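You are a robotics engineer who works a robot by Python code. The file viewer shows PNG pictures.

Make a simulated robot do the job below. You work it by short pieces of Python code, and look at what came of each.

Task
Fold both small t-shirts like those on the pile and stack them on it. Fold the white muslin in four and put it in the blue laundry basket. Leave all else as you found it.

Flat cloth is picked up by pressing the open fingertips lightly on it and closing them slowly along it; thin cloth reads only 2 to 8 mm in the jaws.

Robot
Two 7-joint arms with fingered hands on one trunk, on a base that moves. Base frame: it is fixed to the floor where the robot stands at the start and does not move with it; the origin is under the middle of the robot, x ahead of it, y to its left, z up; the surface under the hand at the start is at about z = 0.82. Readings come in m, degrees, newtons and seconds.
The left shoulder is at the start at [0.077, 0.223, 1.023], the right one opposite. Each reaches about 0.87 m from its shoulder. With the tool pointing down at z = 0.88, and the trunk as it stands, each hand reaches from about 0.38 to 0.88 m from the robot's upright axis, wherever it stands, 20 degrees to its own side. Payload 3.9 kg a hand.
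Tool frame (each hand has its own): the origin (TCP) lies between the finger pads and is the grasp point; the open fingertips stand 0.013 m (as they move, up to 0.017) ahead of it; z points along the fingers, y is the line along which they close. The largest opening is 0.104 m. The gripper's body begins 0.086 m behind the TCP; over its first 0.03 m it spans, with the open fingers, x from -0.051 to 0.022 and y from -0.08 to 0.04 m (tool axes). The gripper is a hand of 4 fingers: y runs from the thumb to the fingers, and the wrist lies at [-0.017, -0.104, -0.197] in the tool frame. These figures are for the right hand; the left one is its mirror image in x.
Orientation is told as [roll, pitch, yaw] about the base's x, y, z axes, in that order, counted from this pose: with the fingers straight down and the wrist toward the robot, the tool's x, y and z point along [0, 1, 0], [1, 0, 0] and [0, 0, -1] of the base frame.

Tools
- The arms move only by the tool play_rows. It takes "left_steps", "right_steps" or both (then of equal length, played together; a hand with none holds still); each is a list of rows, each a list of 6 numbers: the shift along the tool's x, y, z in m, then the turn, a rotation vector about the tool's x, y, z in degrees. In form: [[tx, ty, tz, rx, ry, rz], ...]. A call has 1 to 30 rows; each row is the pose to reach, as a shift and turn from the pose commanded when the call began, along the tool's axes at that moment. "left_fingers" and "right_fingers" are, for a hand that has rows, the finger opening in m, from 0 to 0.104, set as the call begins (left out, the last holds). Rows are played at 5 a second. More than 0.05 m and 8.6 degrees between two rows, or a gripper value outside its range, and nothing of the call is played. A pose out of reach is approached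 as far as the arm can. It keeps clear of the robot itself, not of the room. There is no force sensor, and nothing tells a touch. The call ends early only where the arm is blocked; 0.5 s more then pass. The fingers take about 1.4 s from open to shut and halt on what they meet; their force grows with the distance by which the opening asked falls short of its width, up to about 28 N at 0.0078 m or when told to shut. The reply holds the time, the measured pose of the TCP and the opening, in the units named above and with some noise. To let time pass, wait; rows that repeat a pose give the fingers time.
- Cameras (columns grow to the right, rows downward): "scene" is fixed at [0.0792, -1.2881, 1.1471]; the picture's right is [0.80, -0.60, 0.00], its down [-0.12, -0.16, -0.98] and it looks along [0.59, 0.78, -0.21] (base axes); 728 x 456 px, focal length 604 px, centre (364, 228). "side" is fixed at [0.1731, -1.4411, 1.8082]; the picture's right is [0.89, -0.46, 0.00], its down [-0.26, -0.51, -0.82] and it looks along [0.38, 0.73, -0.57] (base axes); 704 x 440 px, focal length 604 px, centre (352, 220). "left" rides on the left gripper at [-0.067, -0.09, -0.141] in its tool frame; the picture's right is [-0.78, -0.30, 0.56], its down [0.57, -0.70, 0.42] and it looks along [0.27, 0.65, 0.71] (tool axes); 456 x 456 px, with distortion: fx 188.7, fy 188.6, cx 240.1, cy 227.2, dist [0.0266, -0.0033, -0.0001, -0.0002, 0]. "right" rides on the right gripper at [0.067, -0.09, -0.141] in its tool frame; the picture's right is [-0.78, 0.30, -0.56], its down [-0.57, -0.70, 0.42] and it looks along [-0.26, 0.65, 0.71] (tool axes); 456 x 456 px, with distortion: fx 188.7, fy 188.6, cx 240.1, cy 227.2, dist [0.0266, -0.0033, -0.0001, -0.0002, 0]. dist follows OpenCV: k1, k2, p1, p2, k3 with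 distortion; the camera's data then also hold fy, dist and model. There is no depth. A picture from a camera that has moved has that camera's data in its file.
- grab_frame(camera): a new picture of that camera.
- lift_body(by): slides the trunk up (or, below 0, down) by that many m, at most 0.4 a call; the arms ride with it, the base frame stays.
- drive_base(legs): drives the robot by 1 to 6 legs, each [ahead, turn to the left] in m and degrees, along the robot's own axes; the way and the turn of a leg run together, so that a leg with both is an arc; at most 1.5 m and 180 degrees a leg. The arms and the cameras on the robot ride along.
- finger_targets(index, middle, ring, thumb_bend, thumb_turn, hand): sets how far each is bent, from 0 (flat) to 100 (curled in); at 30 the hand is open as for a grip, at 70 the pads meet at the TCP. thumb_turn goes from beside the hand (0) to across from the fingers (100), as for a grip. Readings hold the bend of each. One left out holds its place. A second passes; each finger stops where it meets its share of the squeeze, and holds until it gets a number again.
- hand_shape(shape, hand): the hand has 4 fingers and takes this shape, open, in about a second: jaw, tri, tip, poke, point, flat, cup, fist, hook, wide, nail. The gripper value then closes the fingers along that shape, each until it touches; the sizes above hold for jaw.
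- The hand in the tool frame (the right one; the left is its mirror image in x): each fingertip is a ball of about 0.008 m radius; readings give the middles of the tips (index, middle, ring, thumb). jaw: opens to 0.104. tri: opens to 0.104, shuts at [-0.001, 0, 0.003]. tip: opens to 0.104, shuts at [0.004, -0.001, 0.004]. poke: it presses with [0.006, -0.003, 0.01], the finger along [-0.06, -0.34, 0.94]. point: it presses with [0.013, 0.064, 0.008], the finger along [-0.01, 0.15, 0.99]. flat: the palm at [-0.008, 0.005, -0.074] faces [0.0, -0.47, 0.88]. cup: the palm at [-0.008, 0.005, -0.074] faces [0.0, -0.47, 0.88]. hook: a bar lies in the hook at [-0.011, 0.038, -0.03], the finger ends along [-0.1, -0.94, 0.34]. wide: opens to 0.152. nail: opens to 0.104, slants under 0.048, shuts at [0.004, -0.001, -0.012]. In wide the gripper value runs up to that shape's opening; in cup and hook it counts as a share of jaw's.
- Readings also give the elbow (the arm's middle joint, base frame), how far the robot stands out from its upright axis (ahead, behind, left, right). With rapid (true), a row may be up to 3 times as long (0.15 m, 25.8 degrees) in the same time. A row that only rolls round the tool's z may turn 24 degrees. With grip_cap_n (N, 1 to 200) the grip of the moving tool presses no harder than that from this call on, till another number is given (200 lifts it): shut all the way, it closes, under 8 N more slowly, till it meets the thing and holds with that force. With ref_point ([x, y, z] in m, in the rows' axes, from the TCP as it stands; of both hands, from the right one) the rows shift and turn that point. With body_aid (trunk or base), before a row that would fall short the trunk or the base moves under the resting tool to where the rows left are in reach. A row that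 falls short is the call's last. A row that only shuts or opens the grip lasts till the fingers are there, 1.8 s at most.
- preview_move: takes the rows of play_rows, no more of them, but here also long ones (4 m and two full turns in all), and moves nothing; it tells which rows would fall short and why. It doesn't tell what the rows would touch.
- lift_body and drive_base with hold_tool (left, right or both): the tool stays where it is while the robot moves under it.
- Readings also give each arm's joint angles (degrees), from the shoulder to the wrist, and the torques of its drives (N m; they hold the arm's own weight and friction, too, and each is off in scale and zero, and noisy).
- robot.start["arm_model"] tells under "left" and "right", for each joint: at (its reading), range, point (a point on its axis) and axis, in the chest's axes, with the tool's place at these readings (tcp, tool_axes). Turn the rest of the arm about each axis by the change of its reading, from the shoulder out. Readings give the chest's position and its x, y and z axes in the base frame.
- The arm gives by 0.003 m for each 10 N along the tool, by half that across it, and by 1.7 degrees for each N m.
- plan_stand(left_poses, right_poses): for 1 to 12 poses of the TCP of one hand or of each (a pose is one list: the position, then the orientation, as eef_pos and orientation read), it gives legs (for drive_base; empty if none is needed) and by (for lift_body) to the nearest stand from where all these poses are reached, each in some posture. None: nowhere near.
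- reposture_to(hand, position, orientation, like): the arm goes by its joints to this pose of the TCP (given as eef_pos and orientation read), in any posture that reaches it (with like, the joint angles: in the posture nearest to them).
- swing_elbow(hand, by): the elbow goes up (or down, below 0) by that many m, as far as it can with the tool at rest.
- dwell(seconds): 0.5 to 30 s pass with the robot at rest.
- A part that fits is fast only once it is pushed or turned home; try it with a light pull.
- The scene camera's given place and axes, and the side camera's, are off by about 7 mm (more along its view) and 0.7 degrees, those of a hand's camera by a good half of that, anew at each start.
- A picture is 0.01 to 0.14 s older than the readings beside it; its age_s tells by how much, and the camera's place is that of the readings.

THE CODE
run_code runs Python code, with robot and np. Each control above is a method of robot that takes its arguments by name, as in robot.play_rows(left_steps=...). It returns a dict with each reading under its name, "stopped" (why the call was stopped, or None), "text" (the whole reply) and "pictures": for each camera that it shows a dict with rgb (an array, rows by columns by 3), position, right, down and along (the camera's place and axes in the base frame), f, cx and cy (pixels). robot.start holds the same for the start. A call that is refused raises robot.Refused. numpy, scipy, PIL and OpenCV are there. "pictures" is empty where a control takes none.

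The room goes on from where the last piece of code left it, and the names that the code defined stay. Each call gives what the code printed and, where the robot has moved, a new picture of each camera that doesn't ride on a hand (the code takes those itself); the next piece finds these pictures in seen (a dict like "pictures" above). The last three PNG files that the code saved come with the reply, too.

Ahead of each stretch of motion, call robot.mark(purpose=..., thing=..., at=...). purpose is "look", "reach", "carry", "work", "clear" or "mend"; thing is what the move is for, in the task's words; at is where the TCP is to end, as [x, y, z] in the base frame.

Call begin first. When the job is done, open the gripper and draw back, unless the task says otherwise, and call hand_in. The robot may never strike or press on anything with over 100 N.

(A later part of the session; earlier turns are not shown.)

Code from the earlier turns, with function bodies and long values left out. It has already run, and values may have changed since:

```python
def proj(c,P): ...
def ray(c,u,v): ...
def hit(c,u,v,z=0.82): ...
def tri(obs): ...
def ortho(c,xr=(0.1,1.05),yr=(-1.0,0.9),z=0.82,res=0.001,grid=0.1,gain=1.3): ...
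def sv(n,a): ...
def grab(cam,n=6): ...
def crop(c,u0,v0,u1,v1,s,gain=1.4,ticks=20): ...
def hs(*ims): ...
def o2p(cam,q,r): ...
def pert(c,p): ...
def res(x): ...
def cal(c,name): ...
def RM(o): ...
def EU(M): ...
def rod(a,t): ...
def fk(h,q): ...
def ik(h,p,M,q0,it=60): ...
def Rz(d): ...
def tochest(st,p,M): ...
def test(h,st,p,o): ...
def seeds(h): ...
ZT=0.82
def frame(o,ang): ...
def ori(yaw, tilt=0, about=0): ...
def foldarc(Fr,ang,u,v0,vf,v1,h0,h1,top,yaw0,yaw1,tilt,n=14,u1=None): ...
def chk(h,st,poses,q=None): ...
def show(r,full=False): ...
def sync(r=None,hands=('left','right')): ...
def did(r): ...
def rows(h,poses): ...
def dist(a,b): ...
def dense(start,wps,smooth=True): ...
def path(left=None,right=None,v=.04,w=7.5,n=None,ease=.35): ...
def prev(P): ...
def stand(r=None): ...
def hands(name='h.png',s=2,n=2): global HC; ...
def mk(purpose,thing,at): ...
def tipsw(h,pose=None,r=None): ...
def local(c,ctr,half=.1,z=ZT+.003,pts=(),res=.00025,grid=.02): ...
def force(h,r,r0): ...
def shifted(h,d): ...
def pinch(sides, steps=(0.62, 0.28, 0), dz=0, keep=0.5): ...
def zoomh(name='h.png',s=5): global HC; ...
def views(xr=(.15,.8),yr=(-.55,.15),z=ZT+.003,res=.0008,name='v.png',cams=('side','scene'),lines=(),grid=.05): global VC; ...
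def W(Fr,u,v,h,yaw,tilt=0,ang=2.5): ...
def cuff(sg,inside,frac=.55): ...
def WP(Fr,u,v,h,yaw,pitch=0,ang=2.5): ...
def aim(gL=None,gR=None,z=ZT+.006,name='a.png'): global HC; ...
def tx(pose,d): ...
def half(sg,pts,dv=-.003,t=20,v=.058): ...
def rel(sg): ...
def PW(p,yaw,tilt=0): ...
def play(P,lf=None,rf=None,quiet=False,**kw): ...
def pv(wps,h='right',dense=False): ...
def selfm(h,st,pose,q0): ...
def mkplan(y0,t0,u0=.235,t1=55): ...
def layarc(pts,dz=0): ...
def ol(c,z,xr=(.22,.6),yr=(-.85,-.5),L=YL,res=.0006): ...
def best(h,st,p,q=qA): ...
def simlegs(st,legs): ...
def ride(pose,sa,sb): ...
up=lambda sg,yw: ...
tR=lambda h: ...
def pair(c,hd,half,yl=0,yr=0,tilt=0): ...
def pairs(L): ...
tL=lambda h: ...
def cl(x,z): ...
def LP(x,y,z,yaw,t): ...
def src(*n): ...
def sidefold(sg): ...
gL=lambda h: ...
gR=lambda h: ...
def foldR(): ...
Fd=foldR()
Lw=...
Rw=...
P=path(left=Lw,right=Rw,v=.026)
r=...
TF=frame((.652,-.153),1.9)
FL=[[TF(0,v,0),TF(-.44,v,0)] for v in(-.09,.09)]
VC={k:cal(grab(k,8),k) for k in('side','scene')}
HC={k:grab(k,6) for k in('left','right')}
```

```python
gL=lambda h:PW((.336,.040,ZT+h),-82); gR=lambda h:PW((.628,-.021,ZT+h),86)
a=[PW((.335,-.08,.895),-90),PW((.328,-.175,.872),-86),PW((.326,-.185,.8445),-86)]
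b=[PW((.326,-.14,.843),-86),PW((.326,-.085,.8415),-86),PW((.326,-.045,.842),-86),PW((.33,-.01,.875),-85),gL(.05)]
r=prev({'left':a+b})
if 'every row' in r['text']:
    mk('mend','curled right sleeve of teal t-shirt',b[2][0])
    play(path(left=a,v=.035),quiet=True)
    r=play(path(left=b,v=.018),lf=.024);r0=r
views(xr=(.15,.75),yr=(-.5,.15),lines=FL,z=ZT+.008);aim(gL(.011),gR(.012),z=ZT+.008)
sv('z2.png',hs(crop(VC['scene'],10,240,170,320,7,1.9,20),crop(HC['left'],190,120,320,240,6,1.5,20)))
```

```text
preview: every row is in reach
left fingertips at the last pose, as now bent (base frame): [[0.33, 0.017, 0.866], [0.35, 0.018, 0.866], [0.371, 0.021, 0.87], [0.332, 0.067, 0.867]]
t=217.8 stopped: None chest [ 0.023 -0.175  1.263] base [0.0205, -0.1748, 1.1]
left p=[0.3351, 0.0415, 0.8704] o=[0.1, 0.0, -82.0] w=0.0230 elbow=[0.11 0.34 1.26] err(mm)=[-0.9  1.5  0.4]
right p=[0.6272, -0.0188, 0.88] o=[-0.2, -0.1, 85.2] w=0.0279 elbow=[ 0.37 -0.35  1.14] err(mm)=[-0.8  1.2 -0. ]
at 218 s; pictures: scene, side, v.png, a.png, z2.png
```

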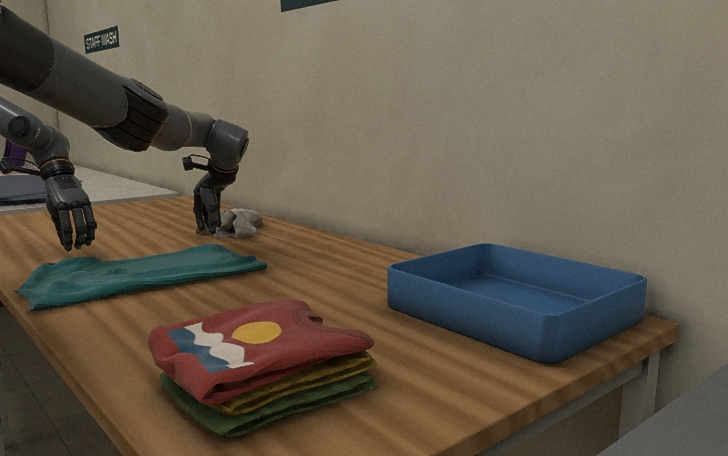

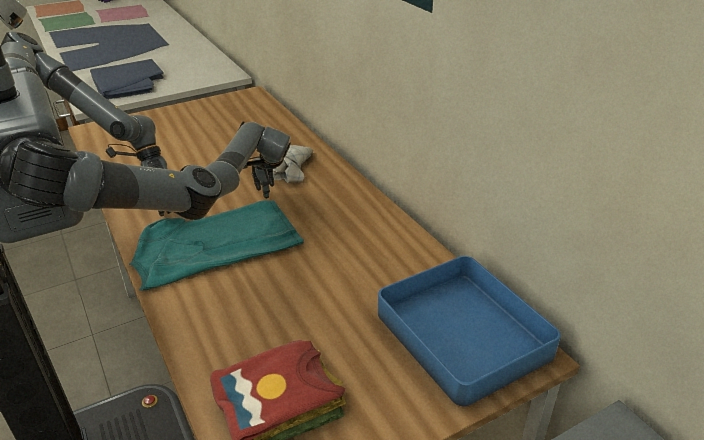

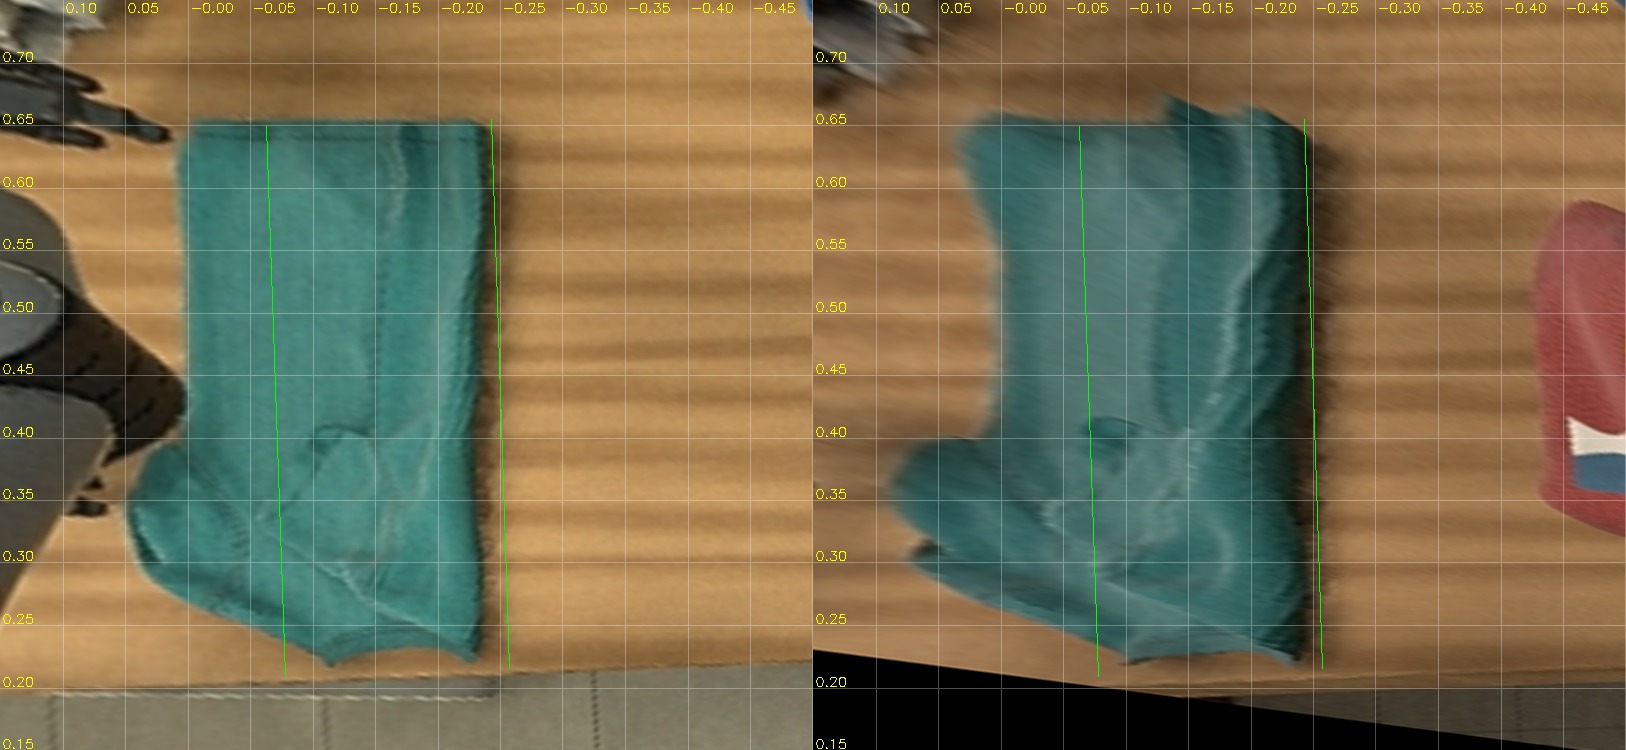

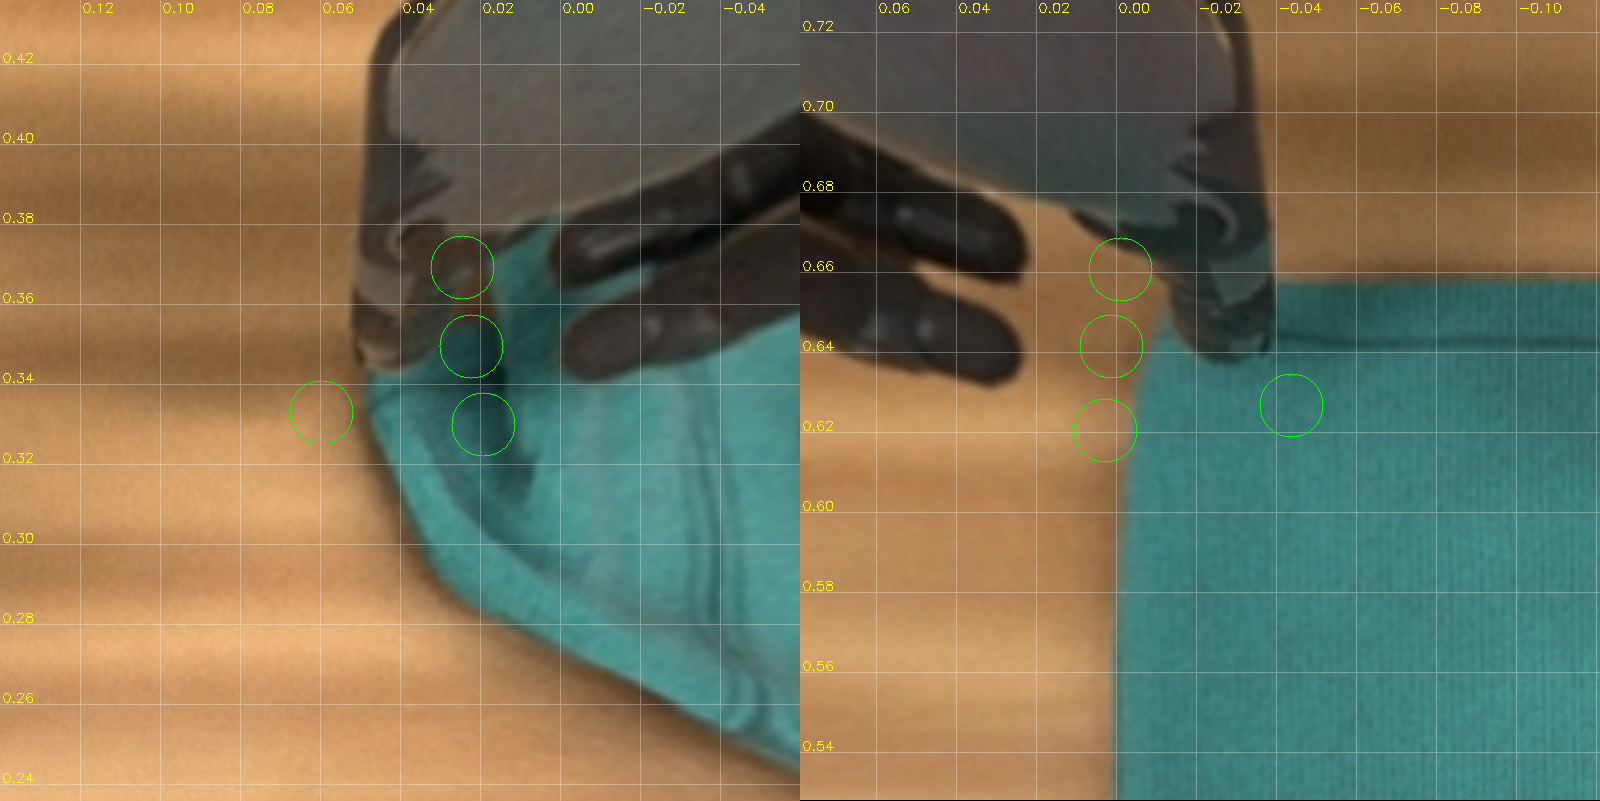

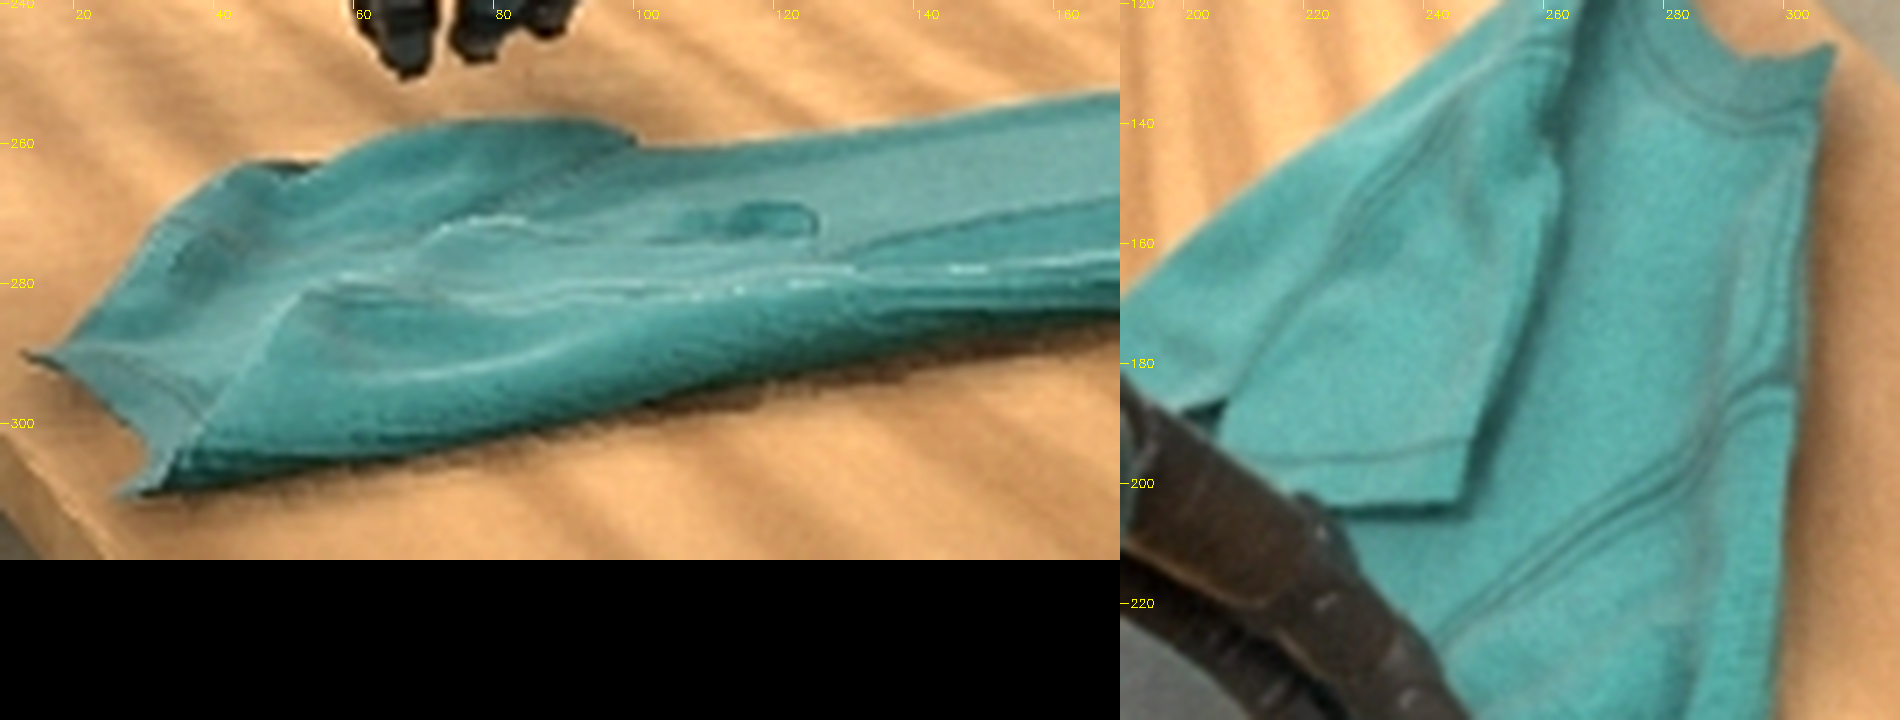

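```python
gL=lambda h:PW((.335,.0415,ZT+h),-82); gR=lambda h:PW((.630,-.020,ZT+h),86)
def foldL():
    hem=[W(TF,-.022,v,h,85,t,1.9) for v,h,t in((.132,.022,1),(.125,.03,5),(.102,.038,11),(.08,.032,17),(.06,.024,22))]
    slv=[W(TF,u,v,h,-y,t,1.9) for u,v,h,y,t in((-.322,.228,.035,72,0),(-.324,.185,.065,74,5),(-.324,.11,.09,78,11),(-.324,.04,.07,82,17),(-.324,-.022,.036,85,22))]
    return dict(left=slv,right=hem)
Fd=foldL()
r=prev(dict(left=[gL(.011)]+Fd['left'],right=[gR(.012)]+Fd['right']))
if 'every row' in r['text']:
    mk('reach','teal t-shirt, left sleeve and hem corner',gL(.011)[0])
    r=play(path(left=[gL(.0105)],right=[gR(.012)],v=.012),quiet=True);print([force(h,r,r0) for h in('left','right')])
    zoomh('b.png')
    mk('work','pinch teal t-shirt',gL(.011)[0])
    r=pinch({'left':(.024,1),'right':(.03,-1)},steps=(.5,0),dz=-.0005,keep=.35);show(r)
    print([force(h,r,r0) for h in('left','right')]);zoomh()
```

```text
preview: every row is in reach
left fingertips at the last pose, as now bent (base frame): [[0.322, -0.202, 0.845], [0.341, -0.199, 0.846], [0.361, -0.199, 0.85], [0.326, -0.165, 0.861]]
right fingertips at the last pose, as now bent (base frame): [[0.62, -0.07, 0.85], [0.64, -0.071, 0.849], [0.66, -0.073, 0.851], [0.626, -0.113, 0.833]]
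[array([ 1.2, -0.2,  6.8]), array([ 0.4, -0.9,  7. ])]
t=221.5 stopped: None chest [ 0.022 -0.175  1.263] base [0.0205, -0.1748, 1.1]
left p=[0.3356, 0.0345, 0.8328] o=[0.2, 0.0, -82.1] w=0.0044 elbow=[0.11 0.34 1.22] err(mm)=[-0.6  1.3  2.8]
right p=[0.6278, -0.0274, 0.8342] o=[-0.1, -0.2, 85.8] w=0.0047 elbow=[ 0.36 -0.33  1.13] err(mm)=[-1.5  3.1  2.7]
[array([0.9, 1.5, 5.2]), array([-0. ,  1.4,  5.3])]
at 222 s; pictures: scene, side, b.png, h.png
```

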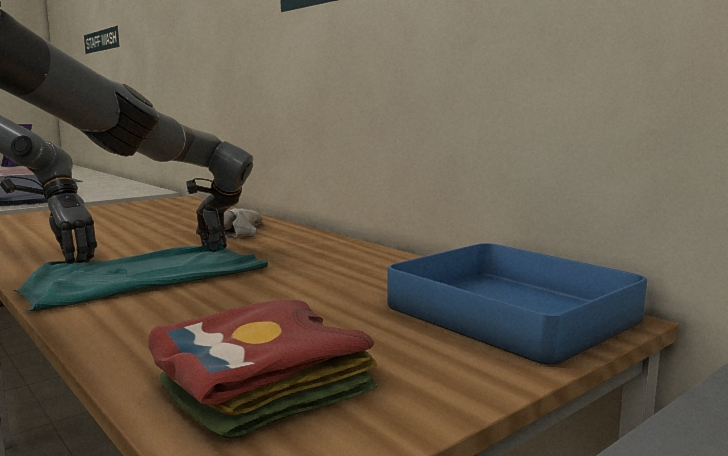

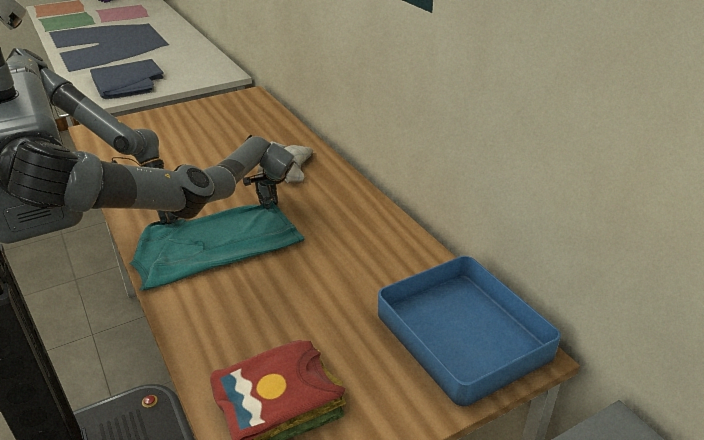

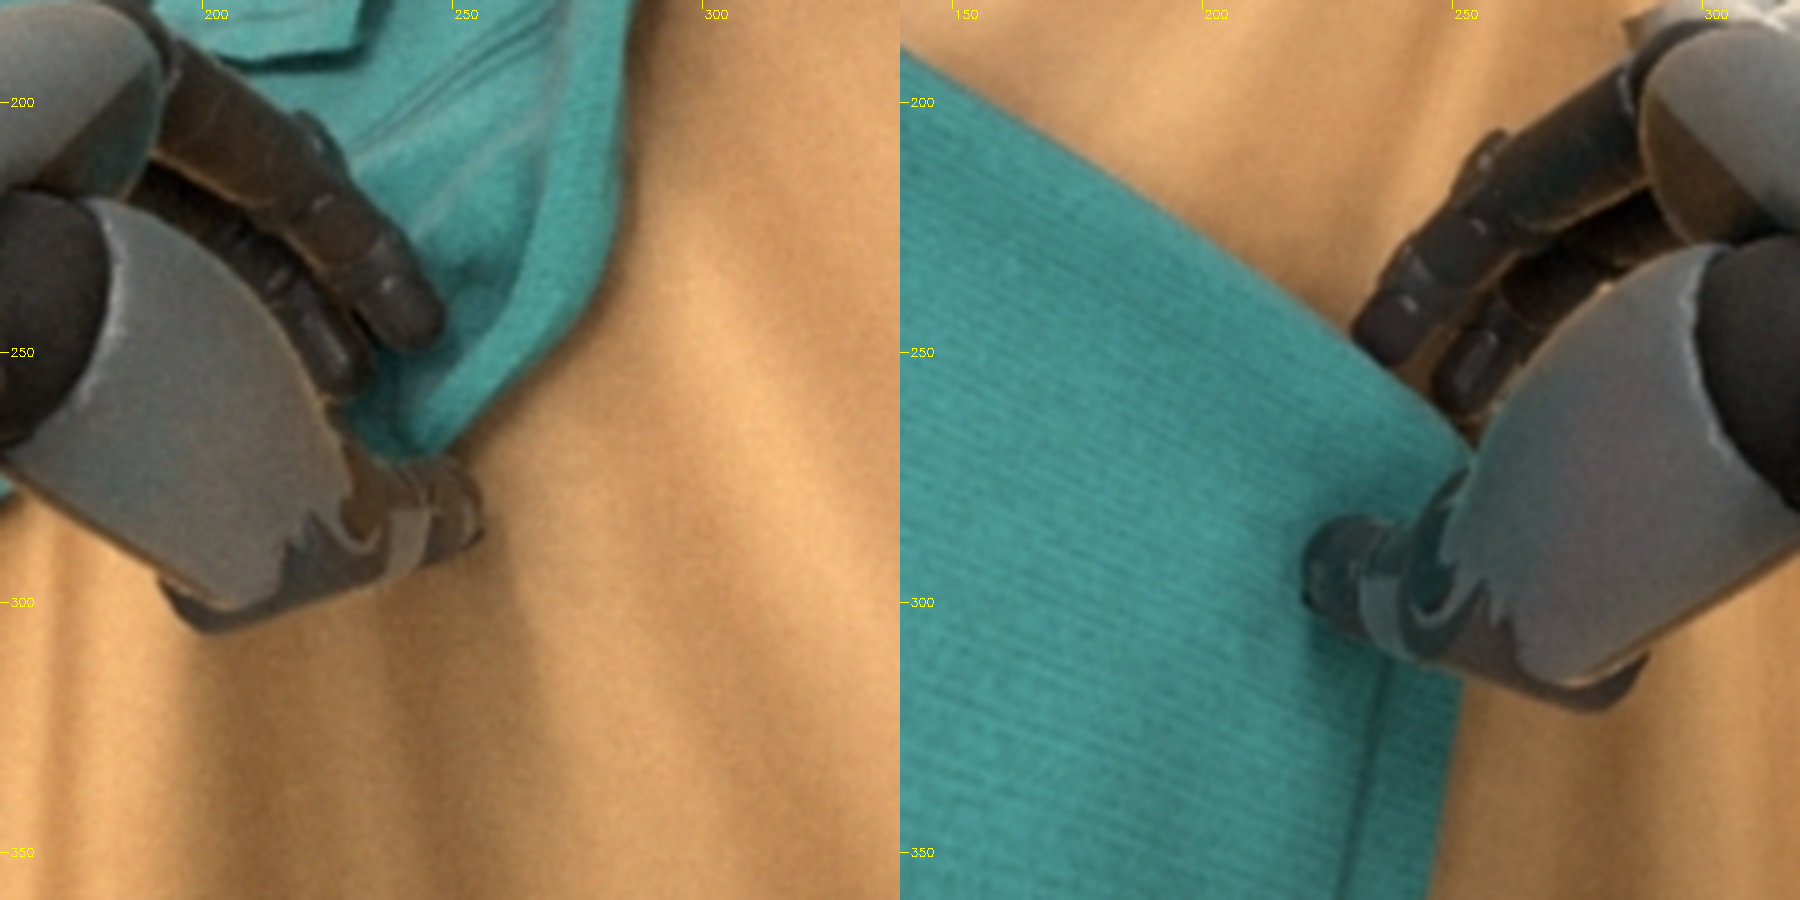

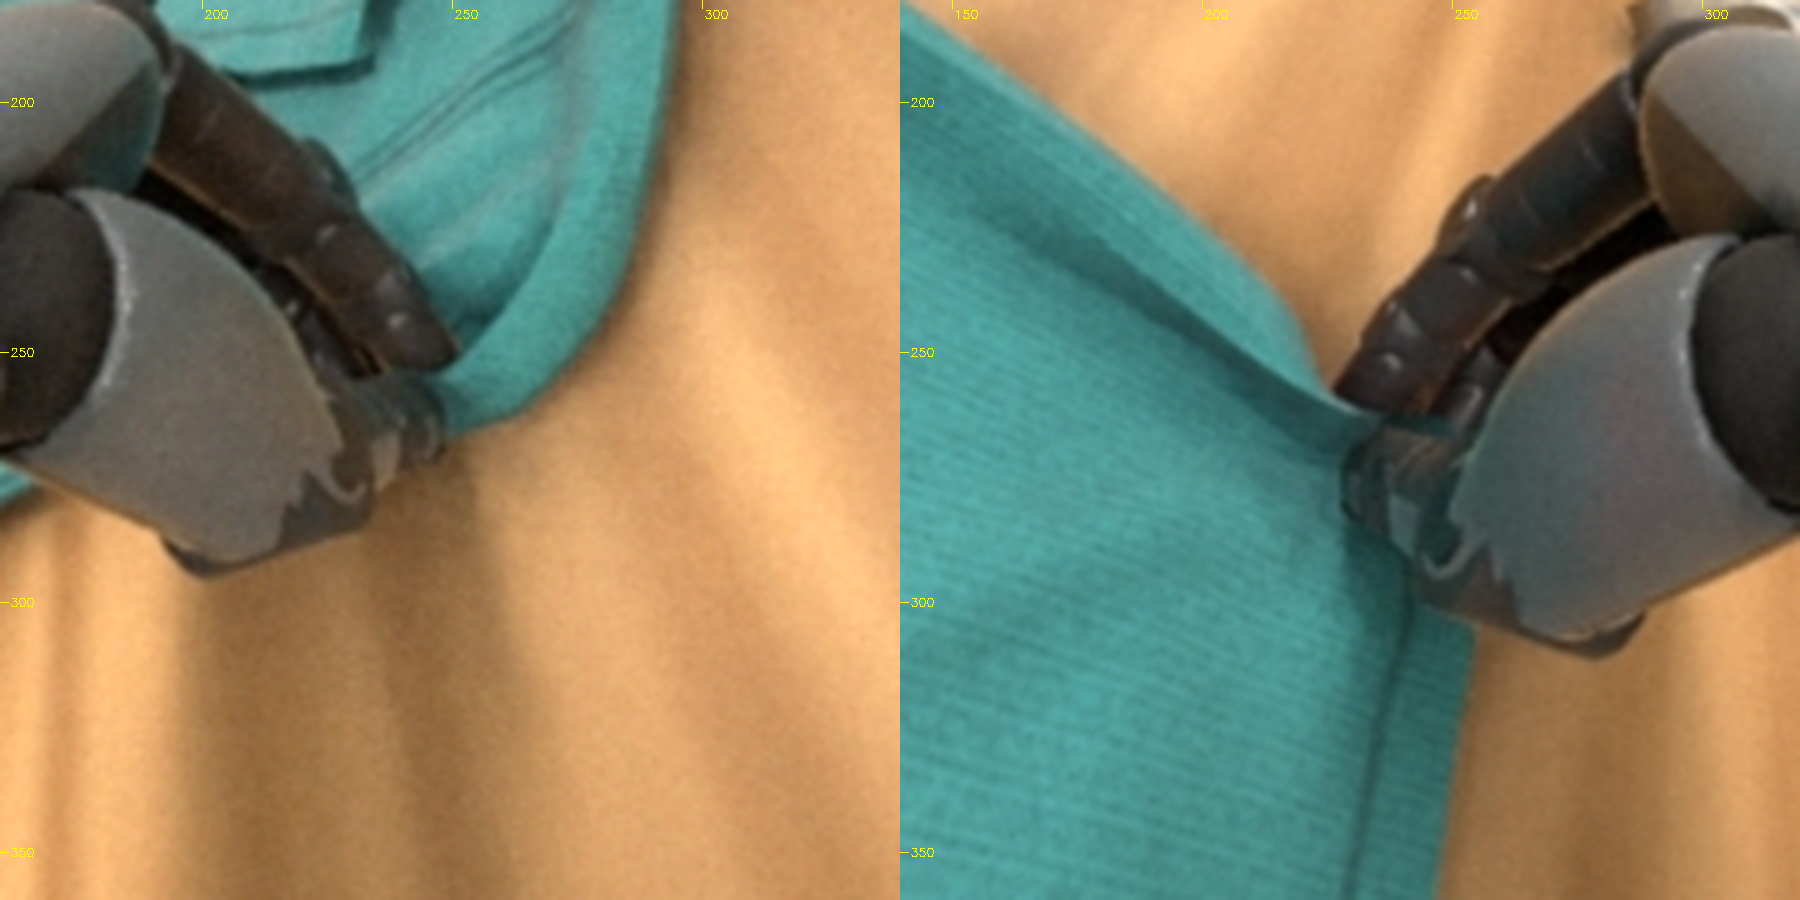

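```python
mk('work','fold left side of teal t-shirt',Fd['left'][-1][0])
r=play(path(left=Fd['left'][:3],right=Fd['right'][:3],v=.02))
views(xr=(.15,.75),yr=(-.5,.15),lines=FL,z=ZT+.008);hands()
sv('a.png',crop(VC['scene'],0,200,330,350,5))
```

```text
t=225.6 stopped: None chest [ 0.023 -0.175  1.264] base [0.0205, -0.1748, 1.1]
left p=[0.3236, -0.0527, 0.9112] o=[2.4, 10.8, -76.1] w=0.0010 elbow=[-0.    0.04  0.99] err(mm)=[-0.9  1.1  1.2]
right p=[0.6263, -0.0506, 0.8581] o=[1.0, -11.2, 86.6] w=0.0000 elbow=[ 0.36 -0.39  1.11] err(mm)=[-0.3  1.2  0.1]
at 226 s; pictures: scene, side, v.png, h.png, a.png
```

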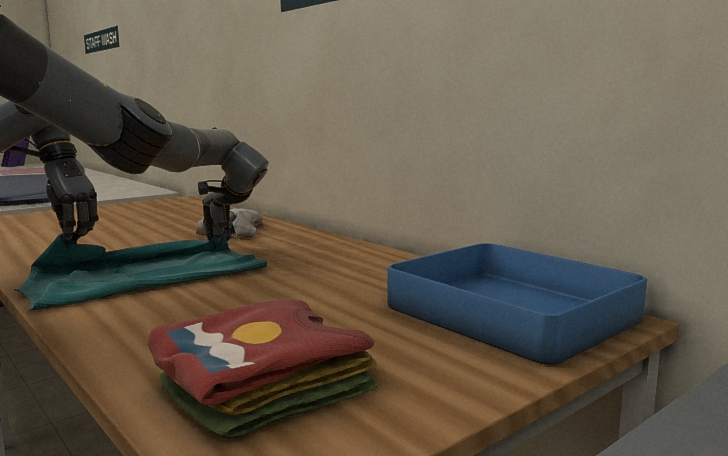

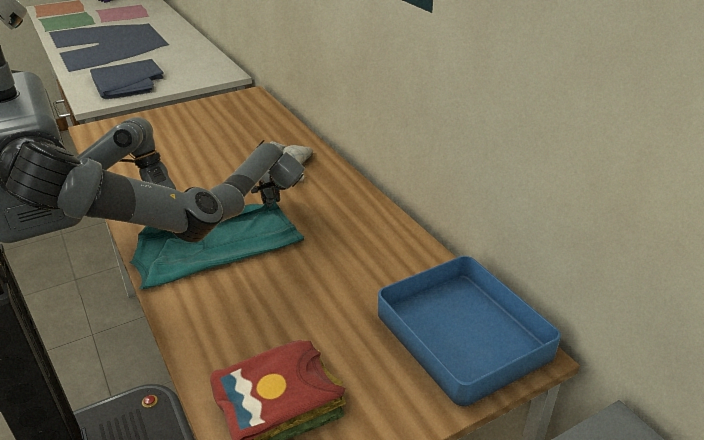

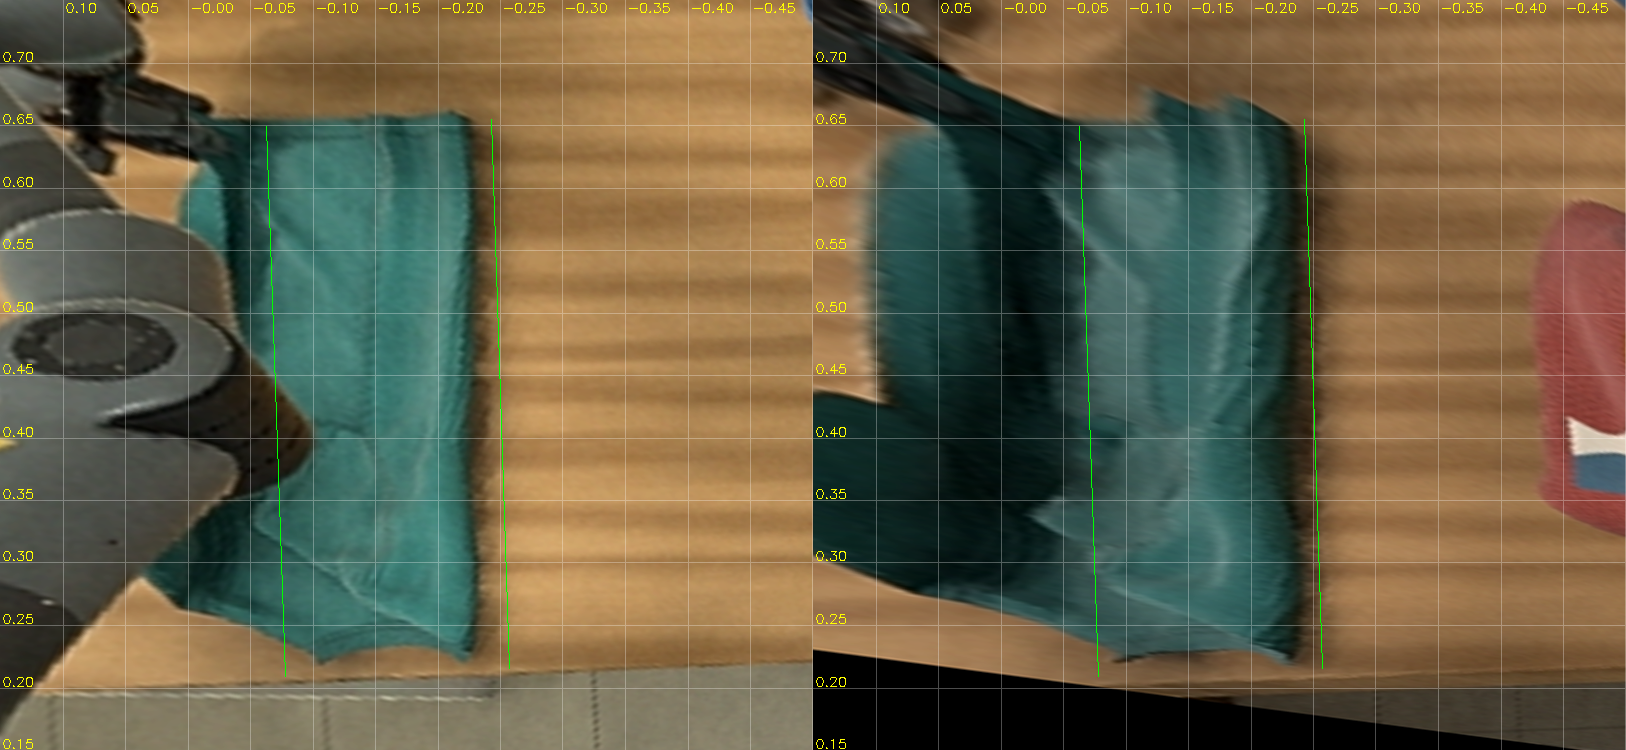

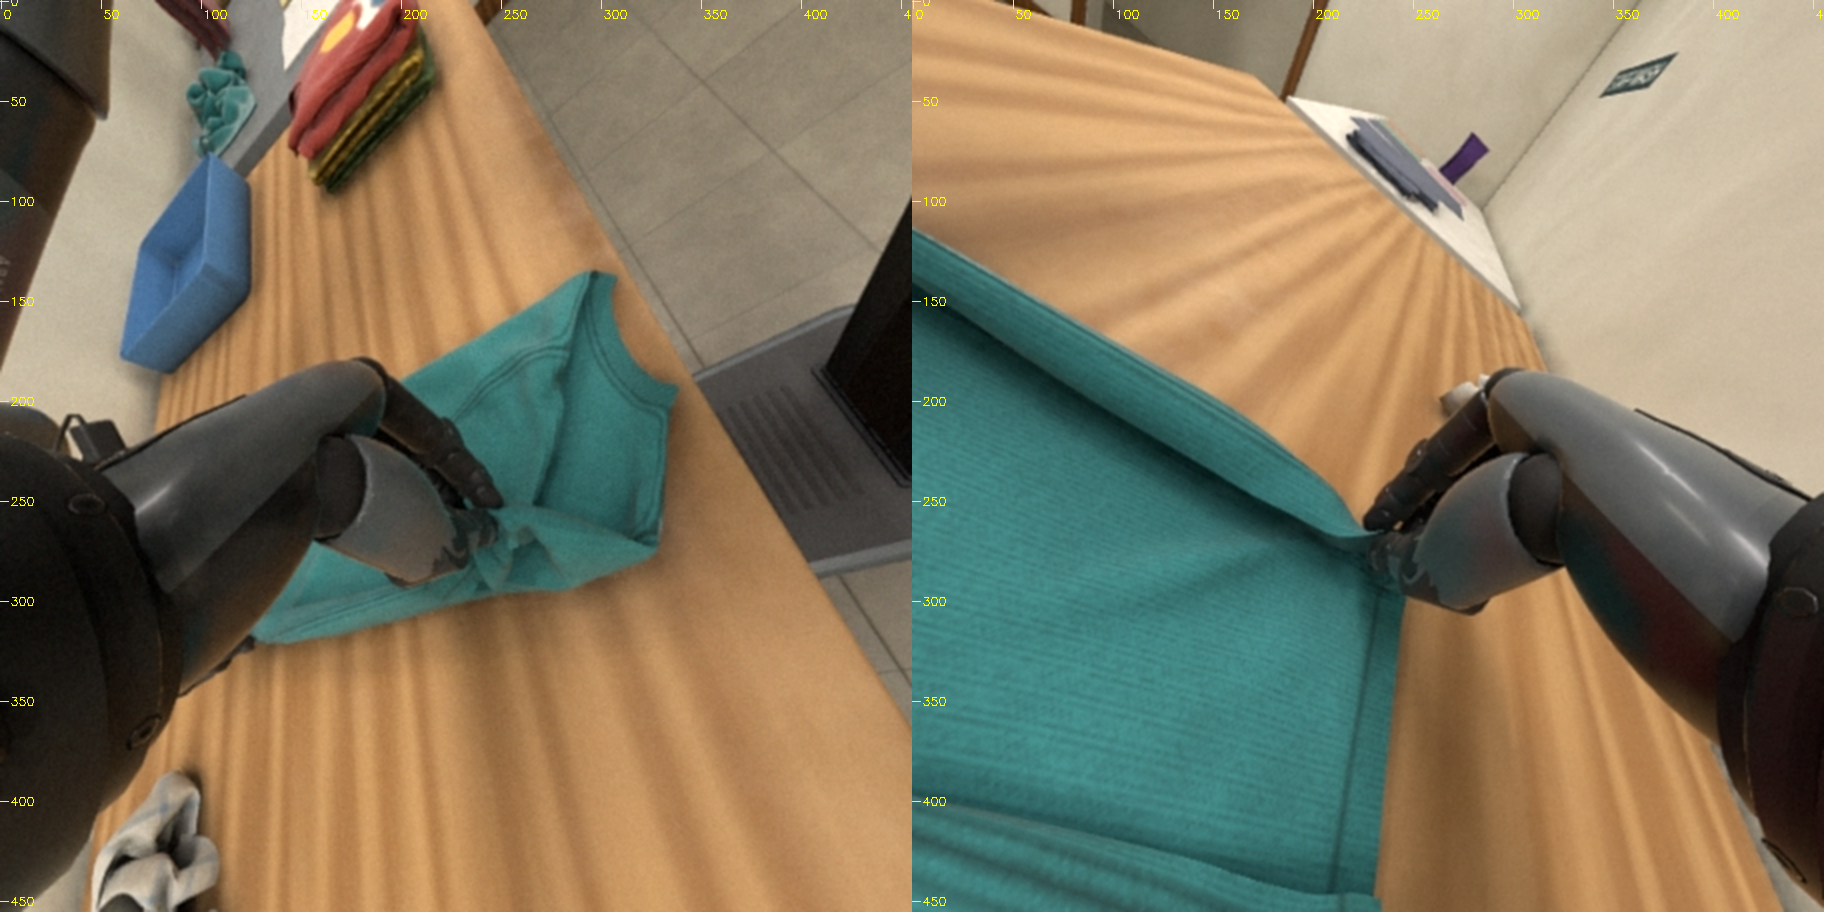

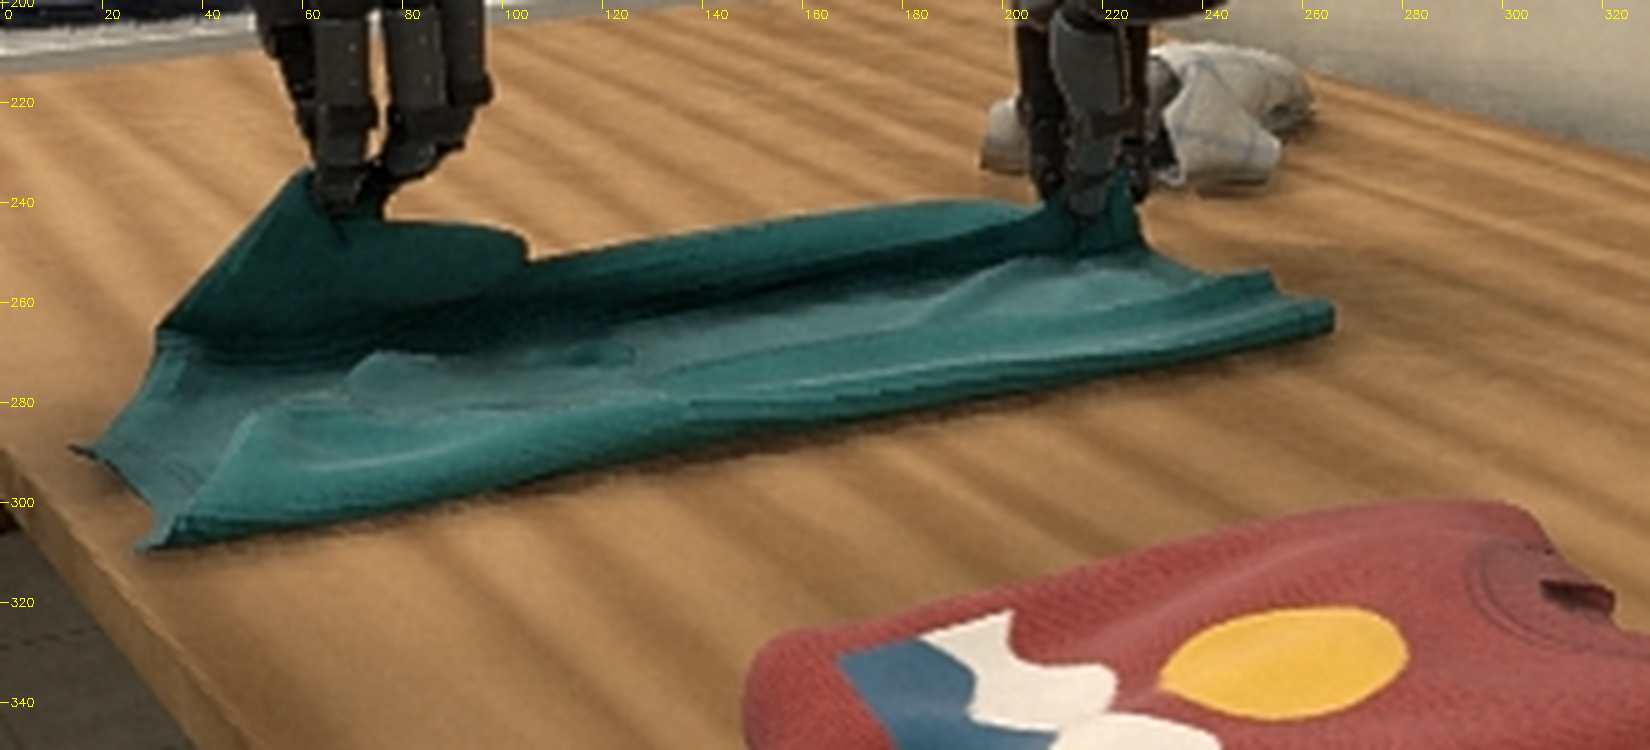

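```python
P=path(left=[W(TF,-.324,.045,.072,-82,17,1.9),W(TF,-.324,-.008,.038,-85,22,1.9)],right=[W(TF,-.022,.08,.032,85,17,1.9),W(TF,-.022,.06,.024,85,22,1.9)],v=.02)
r=prev(P)
if 'every row' in r['text']: r=play(P);show(r,True)
FL=[[(.66,y),(.2,y-.002)] for y in(-.228,-.05)]
views(xr=(.15,.75),yr=(-.5,.15),lines=FL,z=ZT+.008);hands()
sv('a.png',hs(*[ol(HC[k],ZT+.008,(.15,.75),(-.4,.1),FL,.0007) for k in HC]))
```

```text
preview: every row is in reach
left fingertips at the last pose, as now bent (base frame): [[0.321, -0.178, 0.851], [0.34, -0.175, 0.853], [0.358, -0.169, 0.859], [0.327, -0.167, 0.859]]
right fingertips at the last pose, as now bent (base frame): [[0.621, -0.085, 0.842], [0.639, -0.086, 0.843], [0.656, -0.094, 0.844], [0.628, -0.099, 0.84]]
t=227.6 stopped: None chest [ 0.023 -0.175  1.263] base [0.0205, -0.1748, 1.1]
left p=[0.3284, -0.1707, 0.859] o=[2.1, 21.9, -82.7] w=0.0009 elbow=[0.1  0.09 0.98] err(mm)=[-0.  1.  1.]
right p=[0.6271, -0.093, 0.8443] o=[1.8, -21.8, 86.4] w=0.0000 elbow=[ 0.34 -0.42  1.09] err(mm)=[-0.9  0.8  0.3]
t=227.6 stopped: None chest [ 0.023 -0.175  1.263] base [0.0205, -0.1748, 1.1]
left p=[0.3284, -0.1707, 0.859] o=[2.1, 21.9, -82.7] w=0.0009 elbow=[0.1  0.09 0.98] err(mm)=[-0.  1.  1.]
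   q [-0.5, 13.0, -54.4, 124.7, 12.9, -99.2, -25.5] 
   tau [5.94, -3.32, 1.53, 9.86, -0.87, 0.19, 0.03] 
   tips [[-0.0081, 0.0088, 0.0034], [0.0106, 0.0081, 0.003], [0.0303, 0.0017, -0.0004], [0.0, -0.0024, 0.0005]] [69.0, 70.0, 71.0, 72.0, 100.0]
right p=[0.6271, -0.093, 0.8443] o=[1.8, -21.8, 86.4] w=0.0000 elbow=[ 0.34 -0.42  1.09] err(mm)=[-0.9  0.8  0.3]
   q [46.2, 15.8, -41.4, 57.5, 96.6, -55.3, -70.1] 
   tau [16.96, 0.78, 4.53, 5.1, 0.45, 0.34, 0.1] 
   tips [[0.0072, 0.0063, 0.0052], [-0.0113, 0.0061, 0.0042], [-0.0293, 0.0005, 0.0], [-0.0009, -0.0066, 0.0019]] [68.0, 70.0, 72.0, 70.0, 100.0]
at 228 s; pictures: scene, side, v.png, h.png, a.png
```

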